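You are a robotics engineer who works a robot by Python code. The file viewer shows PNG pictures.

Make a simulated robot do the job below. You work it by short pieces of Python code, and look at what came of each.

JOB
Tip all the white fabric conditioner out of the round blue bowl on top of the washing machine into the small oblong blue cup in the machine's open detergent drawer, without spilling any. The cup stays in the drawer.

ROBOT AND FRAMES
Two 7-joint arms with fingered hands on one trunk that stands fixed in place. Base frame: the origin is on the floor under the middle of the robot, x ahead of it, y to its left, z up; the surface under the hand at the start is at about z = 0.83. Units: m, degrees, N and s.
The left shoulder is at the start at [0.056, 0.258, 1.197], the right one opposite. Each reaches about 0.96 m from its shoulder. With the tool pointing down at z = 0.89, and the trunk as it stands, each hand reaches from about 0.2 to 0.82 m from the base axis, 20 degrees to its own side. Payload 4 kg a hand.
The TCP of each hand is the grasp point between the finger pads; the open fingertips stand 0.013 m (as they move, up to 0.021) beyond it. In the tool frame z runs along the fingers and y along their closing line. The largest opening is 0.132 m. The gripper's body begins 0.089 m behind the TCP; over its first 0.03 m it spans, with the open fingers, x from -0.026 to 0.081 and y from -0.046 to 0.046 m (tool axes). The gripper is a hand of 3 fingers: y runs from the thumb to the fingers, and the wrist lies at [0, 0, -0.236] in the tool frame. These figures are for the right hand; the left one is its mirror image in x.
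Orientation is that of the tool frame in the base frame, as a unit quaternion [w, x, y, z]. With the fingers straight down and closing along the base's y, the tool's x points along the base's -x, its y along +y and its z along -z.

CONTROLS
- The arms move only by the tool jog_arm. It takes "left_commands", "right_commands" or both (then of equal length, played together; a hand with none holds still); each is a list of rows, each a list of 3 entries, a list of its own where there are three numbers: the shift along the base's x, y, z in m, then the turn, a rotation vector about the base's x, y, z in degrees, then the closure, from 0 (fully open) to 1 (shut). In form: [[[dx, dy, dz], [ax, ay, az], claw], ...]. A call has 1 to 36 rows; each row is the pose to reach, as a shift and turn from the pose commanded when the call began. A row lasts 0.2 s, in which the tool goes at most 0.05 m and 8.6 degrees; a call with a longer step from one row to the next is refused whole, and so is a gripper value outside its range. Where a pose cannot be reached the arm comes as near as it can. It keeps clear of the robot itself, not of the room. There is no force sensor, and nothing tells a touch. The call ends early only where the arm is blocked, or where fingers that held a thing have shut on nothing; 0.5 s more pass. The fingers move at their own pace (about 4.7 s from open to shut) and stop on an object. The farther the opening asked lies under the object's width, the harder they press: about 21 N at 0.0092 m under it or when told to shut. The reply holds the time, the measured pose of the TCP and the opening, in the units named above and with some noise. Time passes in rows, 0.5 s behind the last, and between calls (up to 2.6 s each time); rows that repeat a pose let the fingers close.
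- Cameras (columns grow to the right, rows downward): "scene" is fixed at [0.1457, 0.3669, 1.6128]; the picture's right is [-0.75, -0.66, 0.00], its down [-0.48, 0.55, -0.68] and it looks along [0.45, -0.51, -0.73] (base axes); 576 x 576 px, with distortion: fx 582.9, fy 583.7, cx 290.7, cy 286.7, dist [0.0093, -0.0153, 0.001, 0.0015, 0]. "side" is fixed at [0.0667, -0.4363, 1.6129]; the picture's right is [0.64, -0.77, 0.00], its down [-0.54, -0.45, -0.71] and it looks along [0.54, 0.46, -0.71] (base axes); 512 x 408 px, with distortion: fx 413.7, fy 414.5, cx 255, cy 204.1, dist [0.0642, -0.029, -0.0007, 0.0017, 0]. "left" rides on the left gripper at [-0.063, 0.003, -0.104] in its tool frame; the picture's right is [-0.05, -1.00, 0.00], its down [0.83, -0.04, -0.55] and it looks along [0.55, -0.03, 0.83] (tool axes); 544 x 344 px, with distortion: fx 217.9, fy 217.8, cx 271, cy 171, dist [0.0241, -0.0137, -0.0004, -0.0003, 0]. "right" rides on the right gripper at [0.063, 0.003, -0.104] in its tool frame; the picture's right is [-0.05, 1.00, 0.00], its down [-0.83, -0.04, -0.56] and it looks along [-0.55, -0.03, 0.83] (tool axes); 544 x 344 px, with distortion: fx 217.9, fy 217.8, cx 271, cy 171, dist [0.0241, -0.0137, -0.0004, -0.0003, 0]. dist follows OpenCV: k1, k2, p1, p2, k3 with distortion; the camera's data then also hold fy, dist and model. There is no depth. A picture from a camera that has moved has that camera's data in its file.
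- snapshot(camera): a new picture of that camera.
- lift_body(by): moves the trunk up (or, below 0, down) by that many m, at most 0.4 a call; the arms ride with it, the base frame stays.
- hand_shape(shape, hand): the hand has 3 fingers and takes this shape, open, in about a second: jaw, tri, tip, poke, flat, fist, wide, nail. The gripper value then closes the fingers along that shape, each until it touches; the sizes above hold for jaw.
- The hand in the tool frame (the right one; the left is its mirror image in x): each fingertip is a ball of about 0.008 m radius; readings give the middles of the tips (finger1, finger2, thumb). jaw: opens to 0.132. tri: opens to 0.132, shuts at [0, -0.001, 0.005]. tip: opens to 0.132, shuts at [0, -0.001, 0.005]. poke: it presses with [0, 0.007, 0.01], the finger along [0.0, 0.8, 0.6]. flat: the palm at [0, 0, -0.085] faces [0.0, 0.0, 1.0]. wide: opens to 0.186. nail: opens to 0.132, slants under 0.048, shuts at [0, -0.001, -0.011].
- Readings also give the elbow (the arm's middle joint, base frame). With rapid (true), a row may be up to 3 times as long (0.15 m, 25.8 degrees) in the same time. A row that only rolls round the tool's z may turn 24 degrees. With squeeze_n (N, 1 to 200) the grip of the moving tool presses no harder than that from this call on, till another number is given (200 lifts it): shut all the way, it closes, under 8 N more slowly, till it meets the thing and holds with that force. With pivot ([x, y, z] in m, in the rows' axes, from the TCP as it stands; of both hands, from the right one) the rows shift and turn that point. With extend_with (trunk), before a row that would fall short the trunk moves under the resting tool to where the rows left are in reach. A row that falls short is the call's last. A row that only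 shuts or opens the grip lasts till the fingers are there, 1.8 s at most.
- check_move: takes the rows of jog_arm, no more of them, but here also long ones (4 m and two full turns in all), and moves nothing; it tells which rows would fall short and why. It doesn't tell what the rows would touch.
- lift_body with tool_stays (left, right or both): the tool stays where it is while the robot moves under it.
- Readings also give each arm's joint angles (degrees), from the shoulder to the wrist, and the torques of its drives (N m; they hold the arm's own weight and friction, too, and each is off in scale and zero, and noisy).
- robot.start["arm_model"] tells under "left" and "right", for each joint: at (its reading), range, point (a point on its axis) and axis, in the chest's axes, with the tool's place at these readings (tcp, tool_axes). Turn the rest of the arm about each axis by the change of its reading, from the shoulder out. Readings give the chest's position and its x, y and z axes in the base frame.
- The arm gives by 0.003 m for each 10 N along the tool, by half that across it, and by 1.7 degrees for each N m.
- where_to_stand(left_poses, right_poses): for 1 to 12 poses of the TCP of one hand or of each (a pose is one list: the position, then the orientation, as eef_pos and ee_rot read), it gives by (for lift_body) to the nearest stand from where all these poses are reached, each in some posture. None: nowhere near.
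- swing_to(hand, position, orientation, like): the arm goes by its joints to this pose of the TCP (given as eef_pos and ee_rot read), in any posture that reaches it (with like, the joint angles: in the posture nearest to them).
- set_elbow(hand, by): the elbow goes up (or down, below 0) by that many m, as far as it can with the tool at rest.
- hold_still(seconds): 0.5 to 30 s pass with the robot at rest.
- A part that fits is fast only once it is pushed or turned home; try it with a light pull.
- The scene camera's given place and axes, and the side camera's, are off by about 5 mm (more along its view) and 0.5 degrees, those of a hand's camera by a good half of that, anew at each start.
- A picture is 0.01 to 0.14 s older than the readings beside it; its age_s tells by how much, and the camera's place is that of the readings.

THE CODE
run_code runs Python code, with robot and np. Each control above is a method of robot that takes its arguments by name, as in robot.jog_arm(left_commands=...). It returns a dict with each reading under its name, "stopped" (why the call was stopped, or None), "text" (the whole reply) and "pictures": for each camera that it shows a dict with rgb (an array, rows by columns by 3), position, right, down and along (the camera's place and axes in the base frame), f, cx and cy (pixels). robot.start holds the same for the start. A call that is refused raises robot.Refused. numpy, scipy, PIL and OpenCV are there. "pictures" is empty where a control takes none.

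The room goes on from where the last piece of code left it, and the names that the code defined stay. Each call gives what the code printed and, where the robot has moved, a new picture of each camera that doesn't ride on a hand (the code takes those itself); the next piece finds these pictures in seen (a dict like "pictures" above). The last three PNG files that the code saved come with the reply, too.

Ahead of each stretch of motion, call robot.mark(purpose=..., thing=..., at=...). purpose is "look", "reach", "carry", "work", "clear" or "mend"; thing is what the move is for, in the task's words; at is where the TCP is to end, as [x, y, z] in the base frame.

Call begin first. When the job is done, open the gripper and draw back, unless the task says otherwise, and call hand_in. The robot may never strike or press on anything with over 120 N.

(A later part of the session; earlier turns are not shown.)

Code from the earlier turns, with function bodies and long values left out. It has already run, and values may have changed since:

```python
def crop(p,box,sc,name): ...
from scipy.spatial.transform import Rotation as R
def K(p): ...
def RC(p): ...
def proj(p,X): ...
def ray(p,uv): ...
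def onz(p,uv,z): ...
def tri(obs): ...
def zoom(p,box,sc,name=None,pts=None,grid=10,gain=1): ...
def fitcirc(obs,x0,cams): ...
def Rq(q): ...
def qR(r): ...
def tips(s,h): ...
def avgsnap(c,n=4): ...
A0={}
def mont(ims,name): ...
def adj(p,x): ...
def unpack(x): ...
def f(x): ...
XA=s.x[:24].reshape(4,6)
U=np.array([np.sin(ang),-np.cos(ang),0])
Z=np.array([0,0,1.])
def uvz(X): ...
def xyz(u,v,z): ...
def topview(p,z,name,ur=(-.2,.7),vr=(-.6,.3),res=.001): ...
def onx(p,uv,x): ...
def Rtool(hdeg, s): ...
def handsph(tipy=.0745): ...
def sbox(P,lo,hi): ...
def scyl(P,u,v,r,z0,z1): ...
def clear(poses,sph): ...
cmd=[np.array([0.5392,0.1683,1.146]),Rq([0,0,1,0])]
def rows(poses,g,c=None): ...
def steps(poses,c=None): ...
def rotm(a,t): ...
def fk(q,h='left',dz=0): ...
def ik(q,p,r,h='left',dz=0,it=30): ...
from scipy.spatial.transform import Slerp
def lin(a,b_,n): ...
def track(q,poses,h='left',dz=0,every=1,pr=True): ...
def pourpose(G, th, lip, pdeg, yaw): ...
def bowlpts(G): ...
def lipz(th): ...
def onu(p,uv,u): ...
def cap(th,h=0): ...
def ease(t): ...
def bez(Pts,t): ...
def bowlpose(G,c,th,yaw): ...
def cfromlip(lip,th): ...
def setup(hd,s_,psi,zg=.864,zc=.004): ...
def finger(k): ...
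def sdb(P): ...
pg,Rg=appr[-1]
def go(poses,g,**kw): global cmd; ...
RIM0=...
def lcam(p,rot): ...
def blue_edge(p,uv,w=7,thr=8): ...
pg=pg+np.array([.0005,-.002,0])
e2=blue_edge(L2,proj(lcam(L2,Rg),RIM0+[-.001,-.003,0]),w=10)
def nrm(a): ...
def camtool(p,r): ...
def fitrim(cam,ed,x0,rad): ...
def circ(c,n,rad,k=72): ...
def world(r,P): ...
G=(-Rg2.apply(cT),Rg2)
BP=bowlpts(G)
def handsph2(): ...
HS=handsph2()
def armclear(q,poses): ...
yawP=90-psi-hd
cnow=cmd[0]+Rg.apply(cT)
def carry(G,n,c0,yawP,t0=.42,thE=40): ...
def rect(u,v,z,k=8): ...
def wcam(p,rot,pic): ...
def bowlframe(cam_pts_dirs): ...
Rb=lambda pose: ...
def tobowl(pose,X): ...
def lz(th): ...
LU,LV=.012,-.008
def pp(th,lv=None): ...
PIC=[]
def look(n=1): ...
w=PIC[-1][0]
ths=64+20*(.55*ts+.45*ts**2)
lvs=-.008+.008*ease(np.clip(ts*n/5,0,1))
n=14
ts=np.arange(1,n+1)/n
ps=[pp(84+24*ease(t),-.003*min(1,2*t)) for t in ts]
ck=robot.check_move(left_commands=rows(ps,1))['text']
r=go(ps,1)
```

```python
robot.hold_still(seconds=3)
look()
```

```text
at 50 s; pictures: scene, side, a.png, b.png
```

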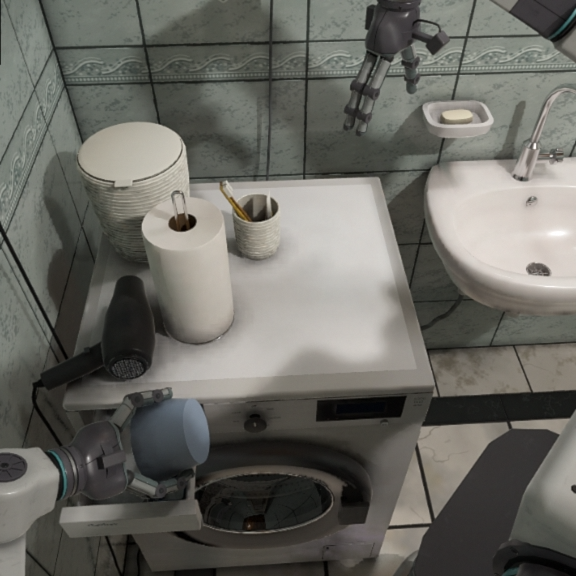

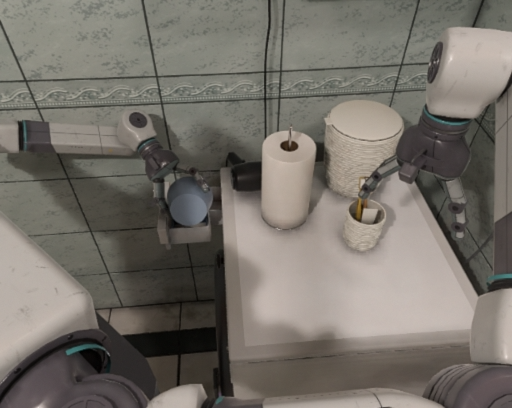

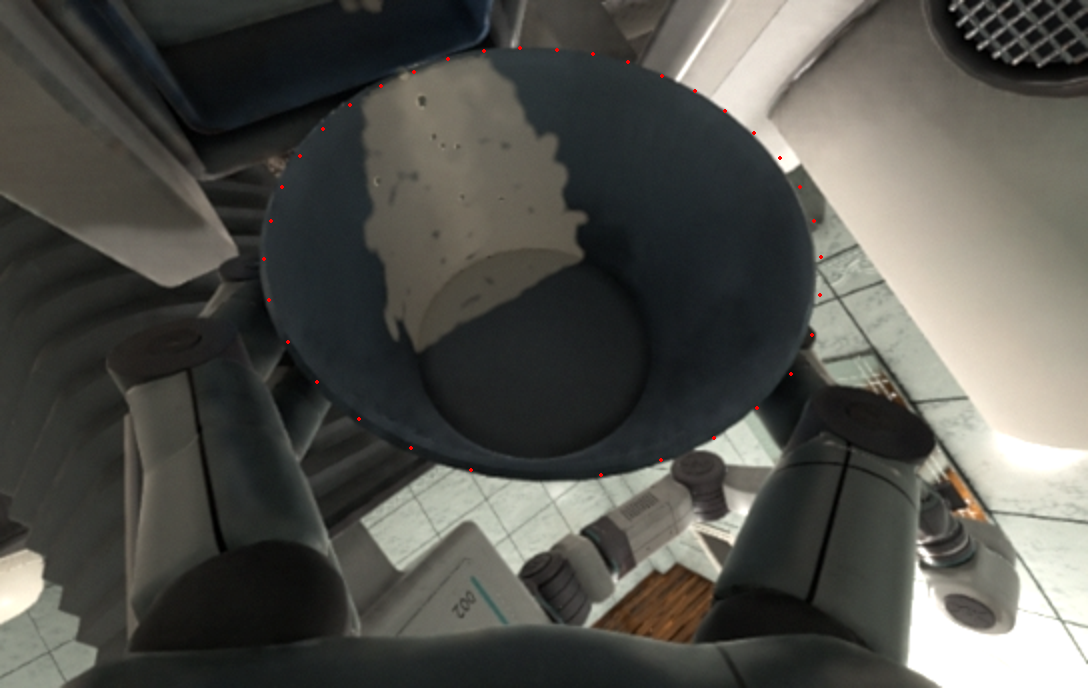

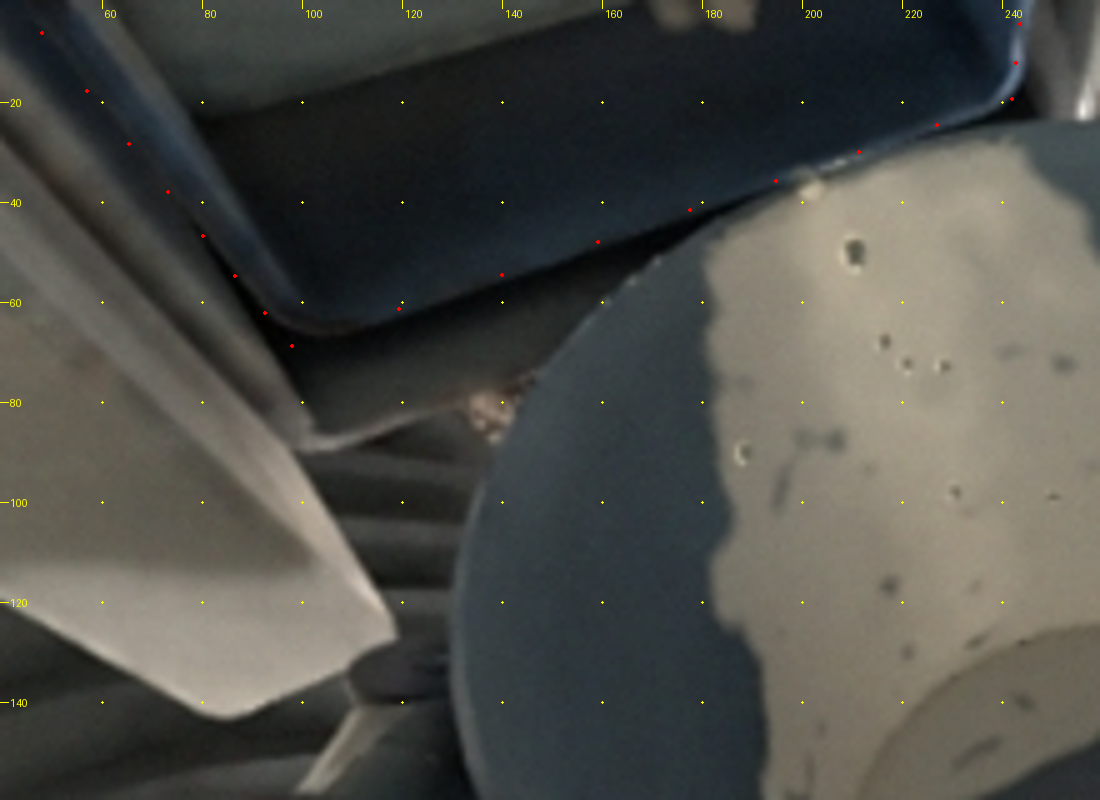

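```python
from scipy.ndimage import gaussian_filter1d
dense=[pourpose(G,th,xyz(LU,-.003-.007*ease((108-th)/72),np.interp(th,[36,60,85,108],[.856,.826,.807,.7985])),90,yawP) for th in np.linspace(108,36,60)]
cE=cfromlip(xyz(LU,-.010,.856),36)
dense+=carry(G,150,cnow,yawP,thE=36)[::-1][1:]
pend=pg+[0,0,.0003]
dense+=[(pend+t*.04*Z-t**2*.012*U,Rg) for t in np.linspace(1,0,30)]
Pd=np.array([d[0] for d in dense]);Rd=R.concatenate([d[1] for d in dense])
ds=np.hypot(np.linalg.norm(np.diff(Pd,axis=0),axis=1)/.04,np.degrees((Rd[1:]*Rd[:-1].inv()).magnitude())/7.5)+1e-6
ds[-29:]*=np.linspace(1.5,3,29)
sarc=np.r_[0,np.cumsum(ds)]
n=36;vel=np.minimum(1,np.minimum((np.arange(n)+.7)/3.5,(n-np.arange(n)-.3)/5));sq=np.cumsum(vel)/vel.sum()*sarc[-1];sq[-1]=sarc[-1]
sl=Slerp(sarc,Rd)
back=[(np.array([np.interp(s,sarc,Pd[:,k]) for k in range(3)]),sl(s)) for s in sq]
print(steps(back));ch,cb=clear(back,HS),clear(back[:-6],BP);print(ch,cb,armclear(r['left_joint angles'],back),sep='\n')
print(uvz([p for p,_ in back[-9:]]))
ck=robot.check_move(left_commands=rows(back,1))['text'];print(ck)
assert ck.startswith('every') and min(v[0] for v in list(ch.values())+list(cb.values()))>.007 and steps(back)[0]<.05 and steps(back)[1]<8.6
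robot.mark(purpose='carry',thing='empty round blue bowl, back to its place on the washing machine',at=[float(a) for a in pend])
r=go(back,1)
L5=robot.snapshot(camera='left')['pictures']['left'];R5=robot.snapshot(camera='right')['pictures']['right']
zoom(L5,(0,0,544,344),2,'a.png',pts=e2,grid=0,gain=1.2)
zoom(R5,(200,40,380,200),5,'b.png',pts=proj(adj(R5,XA[3]),RIM0),grid=0,gain=1.2)
zoom(robot.snapshot(camera='scene')['pictures']['scene'],(50,395,290,576),5,'c.png',grid=0,gain=1.6)
```

```text
(np.float64(0.03727162628313172), np.float64(6.98004952071514))
{'machine': (0.0103, 35), 'knob': (0.0721, 11), 'comp': (0.0267, 4), 'main': (0.0485, 0), 'panel': (0.0208, 0), 'roll': (0.0832, 23), 'tcup': (0.028, 34), 'brush': (0.0519, 35), 'dryer': (0.0502, 0), 'wall': (0.0372, 0), 'rhand': (0.0816, 30)}
{'machine': (0.0191, 0), 'knob': (0.0261, 9), 'comp': (0.009, 0), 'main': (0.0323, 0), 'panel': (0.0277, 0), 'roll': (0.0876, 22), 'tcup': (0.048, 29), 'brush': (0.0712, 29), 'dryer': (0.0355, 0)}
({'panel': (0.1046, 0), 'wall': (0.0363, 0), 'roll': (0.0608, 33), 'rhand': (0.0702, 30), 'hook': (0.1084, 32), 'brush': (0.1056, 35), 'tcup': (0.1109, 35)}, array([  83.,  -14., -100.,   47., -136.,   18.,  -45.]))
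[[ 0.3229 -0.2821  0.9232]
 [ 0.3594 -0.2879  0.9179]
 [ 0.396  -0.2914  0.9117]
 [ 0.4325 -0.2927  0.9045]
 [ 0.4457 -0.2928  0.8889]
 [ 0.4491 -0.2928  0.8772]
 [ 0.4502 -0.2928  0.8697]
 [ 0.4505 -0.2928  0.8653]
 [ 0.4505 -0.2928  0.8635]]
every row is in reach
left fingertips at the last pose, as now bent (base frame): [[0.7, -0.296, 0.873], [0.688, -0.292, 0.852], [0.608, -0.369, 0.863]]
stopped None | err [-0.0016 -0.0007  0.0012] [-0.11  0.3   0.05]
clock: 57.8
left_eef_pos: [0.6479, -0.3289, 0.8647]
left_ee_rot: [0.467, 0.354, 0.781, -0.215]
left_finger_gap: 0.0971
left_shape: jaw
left_fingertips: [[-0.0118, 0.0589, 0.0061], [0.0117, 0.0522, 0.0048], [-0.0004, -0.0575, 0.0037]]
left_joint angles: [83.0, -12.2, -97.9, 49.9, -139.2, 20.6, -43.7]
left_joint torques: [19.05, -1.47, 9.56, 1.64, 0.56, -0.51, -0.34]
left_elbow: [0.3688, 0.1553, 1.1079]
left joints allow a turn about the tool's z of: [170.0, -140.0]
trunk travel left (down, up): [-0.23, 0.231]
chest position: [0.0218, -0.004, 1.2012]
chest axes: [[0.9898, 0.0003, -0.1426], [0.0, 1.0, 0.0023], [0.1426, -0.0023, 0.9898]]
at 58 s; pictures: scene, side, a.png, b.png, c.png
```

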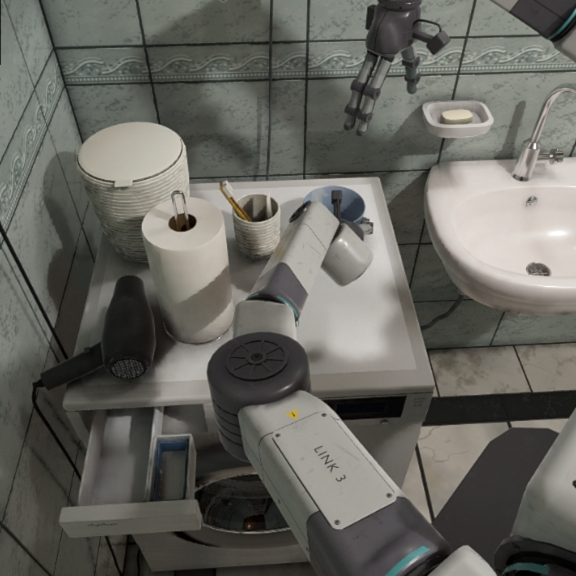

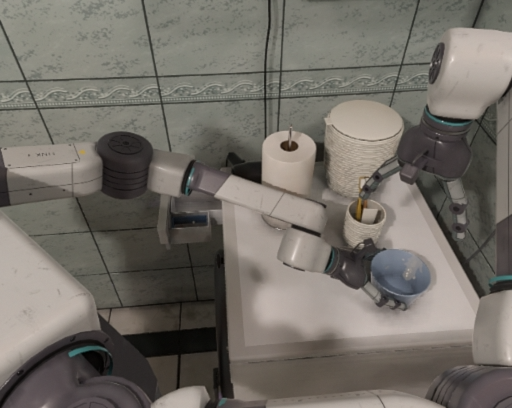

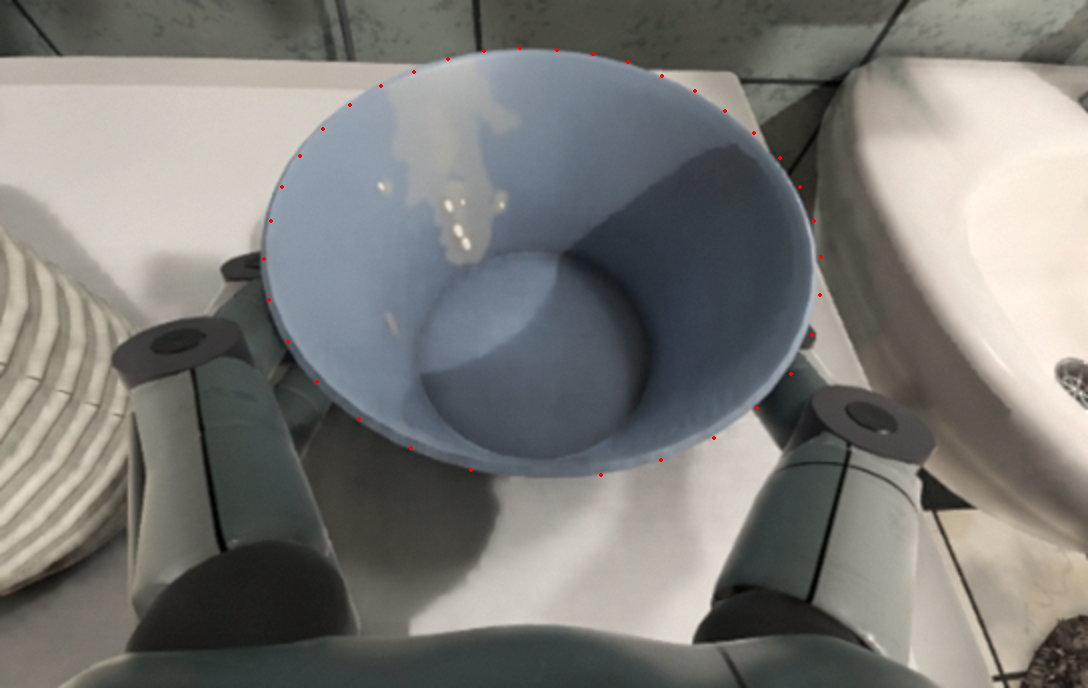

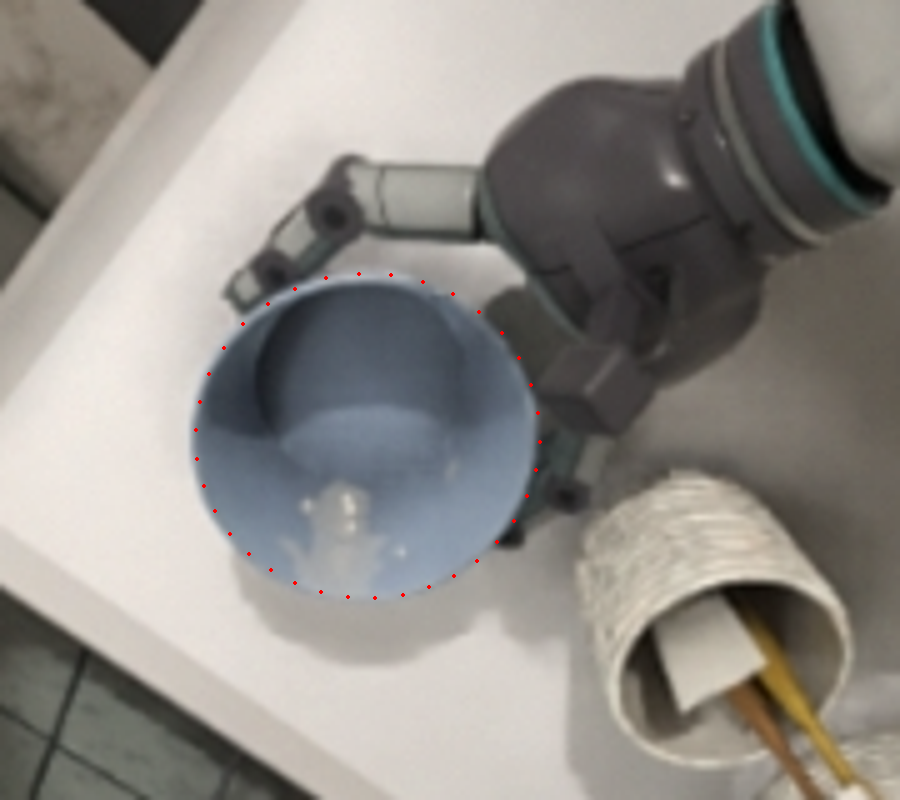

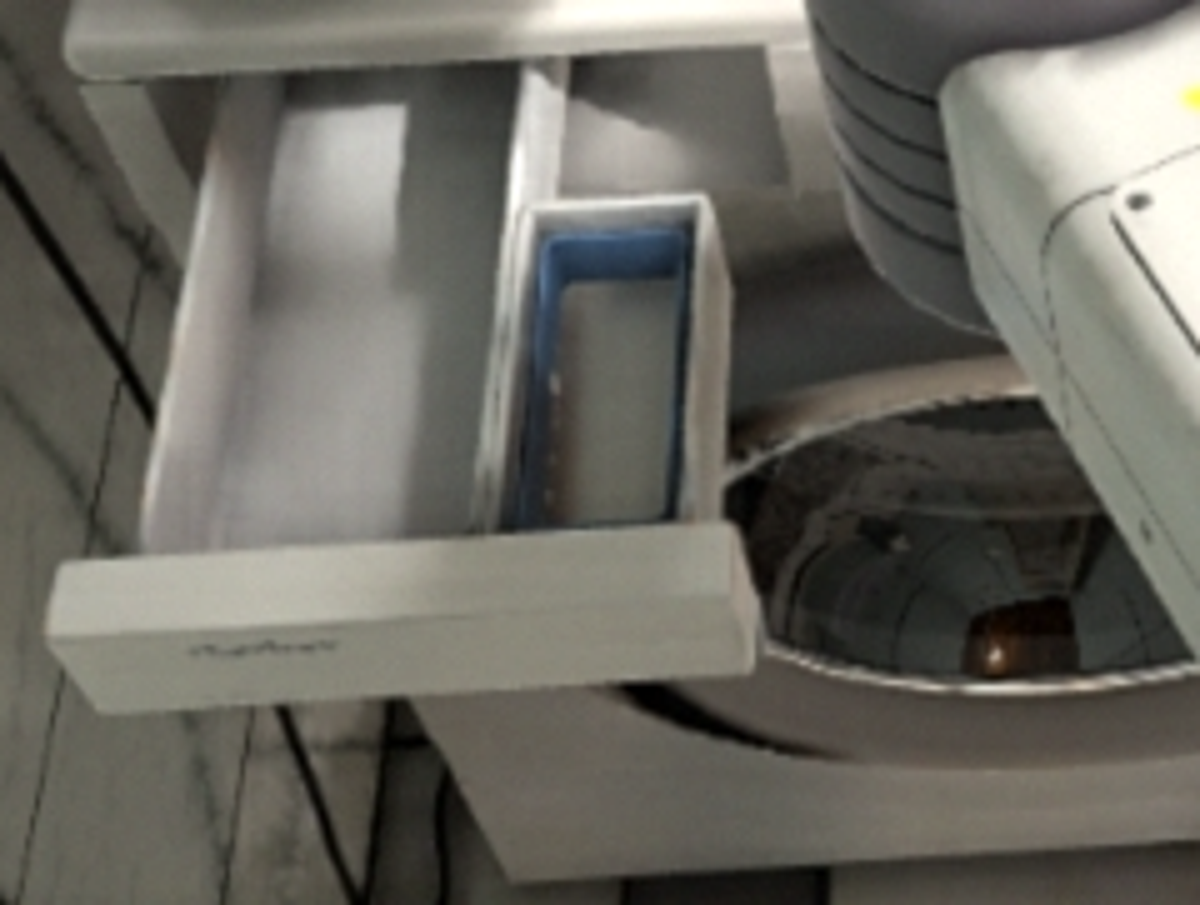

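```python
p0=cmd[0].copy();zt=Rg.apply([0,0,1.])
pe=xyz(.25,-.285,1.0)
out=[(bez([p0,p0-.13*zt,pe],ease(t)),Rg) for t in np.arange(1,13)/12]
print(steps(out),clear(out,handsph()),armclear(r['left_joint angles'],out))
robot.mark(purpose='clear',thing='round blue bowl',at=[float(a) for a in pe])
r=go([(p0,Rg)]+out,0)
R6=robot.snapshot(camera='right')['pictures']['right'];s6=robot.snapshot(camera='scene')['pictures']['scene'];d6=robot.snapshot(camera='side')['pictures']['side']
zoom(R6,(0,0,544,344),2,'a.png',pts=proj(adj(R6,XA[3]),RIM0),grid=0,gain=1.2)
mont([zoom(A0['side'],(130,170,260,400),4,grid=0,gain=1.8),zoom(d6,(130,170,260,400),4,grid=0,gain=1.8)],'b.png')
```

```text
(np.float64(0.030296489756997176), np.float64(0.0)) {'machine': (0.014, 0), 'roll': (0.1036, 11), 'tcup': (0.0188, 2), 'brush': (0.0427, 2), 'rhand': (0.081, 6)} ({'roll': (0.0614, 0), 'hook': (0.1094, 0), 'tcup': (0.1157, 0), 'brush': (0.1096, 0), 'rhand': (0.0921, 1)}, array([  91.,   21.,  -89.,  110., -146.,   48.,  -30.]))
stopped None | err [-0.0007  0.0004  0.0016] [-0.15  0.21  0.08]
clock: 62.5
left_eef_pos: [0.5125, -0.1805, 1.0016]
left_ee_rot: [0.468, 0.354, 0.781, -0.215]
left_finger_gap: 0.1321
left_shape: jaw
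left_fingertips: [[-0.0129, 0.0738, 0.0059], [0.0126, 0.0745, 0.0042], [-0.0001, -0.076, 0.0037]]
left_joint angles: [92.0, 21.2, -89.1, 111.4, -146.2, 48.9, -28.9]
left_joint torques: [15.25, 0.8, 12.18, 1.54, 0.37, -0.38, -0.33]
left_elbow: [0.3833, 0.3525, 1.1642]
left joints allow a turn about the tool's z of: [220.0, -270.0]
trunk travel left (down, up): [-0.23, 0.231]
chest position: [0.022, -0.0032, 1.2004]
chest axes: [[0.9897, 0.0002, -0.1432], [0.0, 1.0, 0.0014], [0.1432, -0.0014, 0.9897]]
at 63 s; pictures: scene, side, a.png, b.png
```

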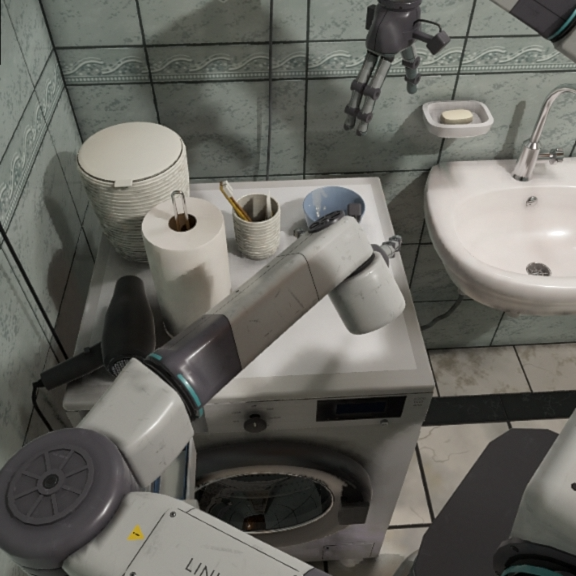

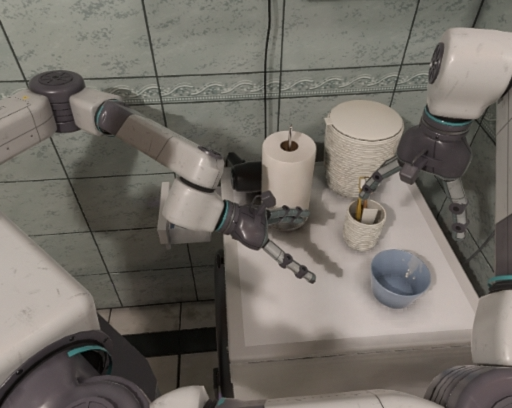

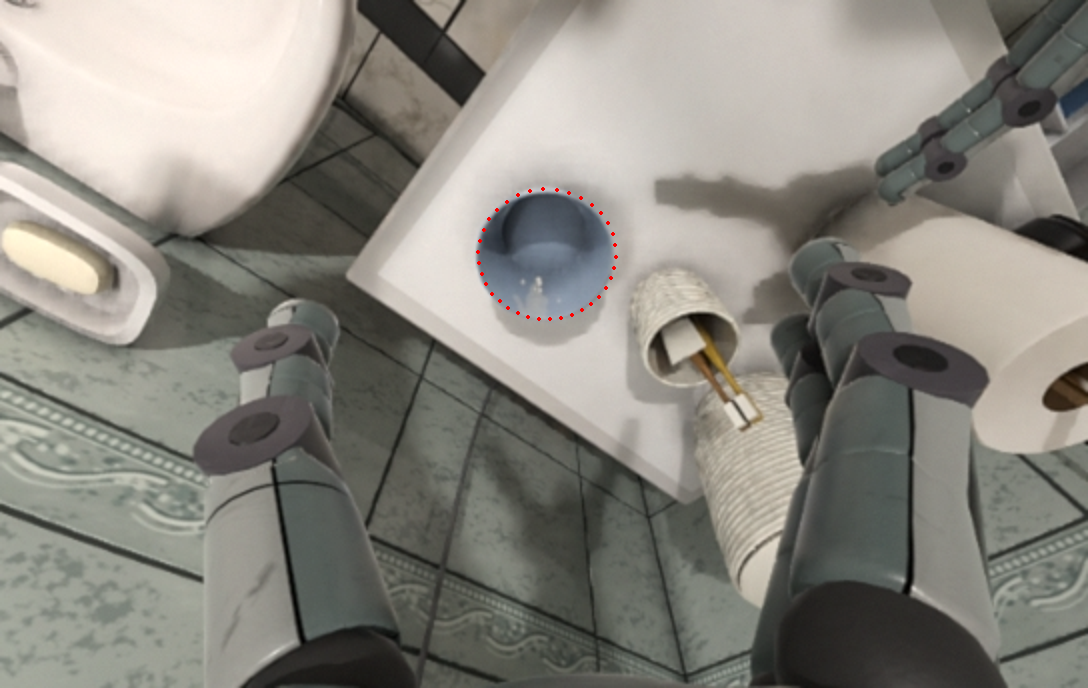

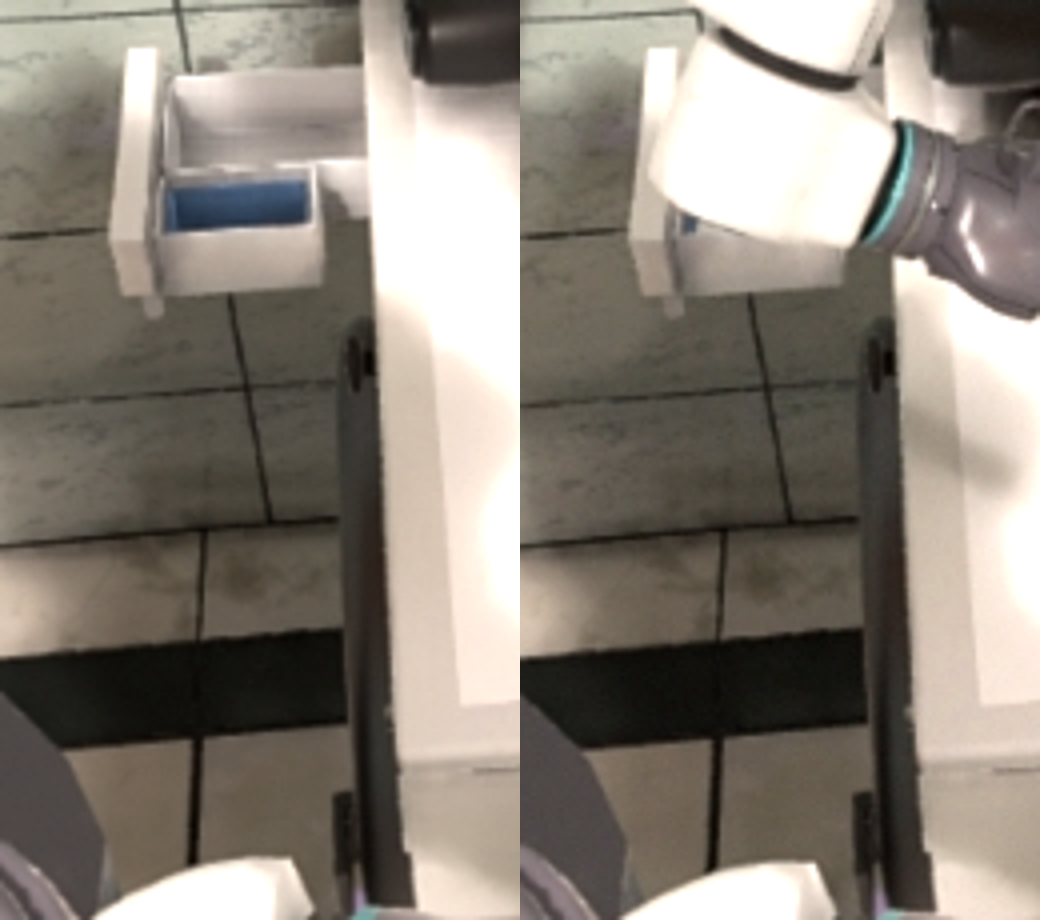

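Request:
hand_in()

```text
Handed in.
```

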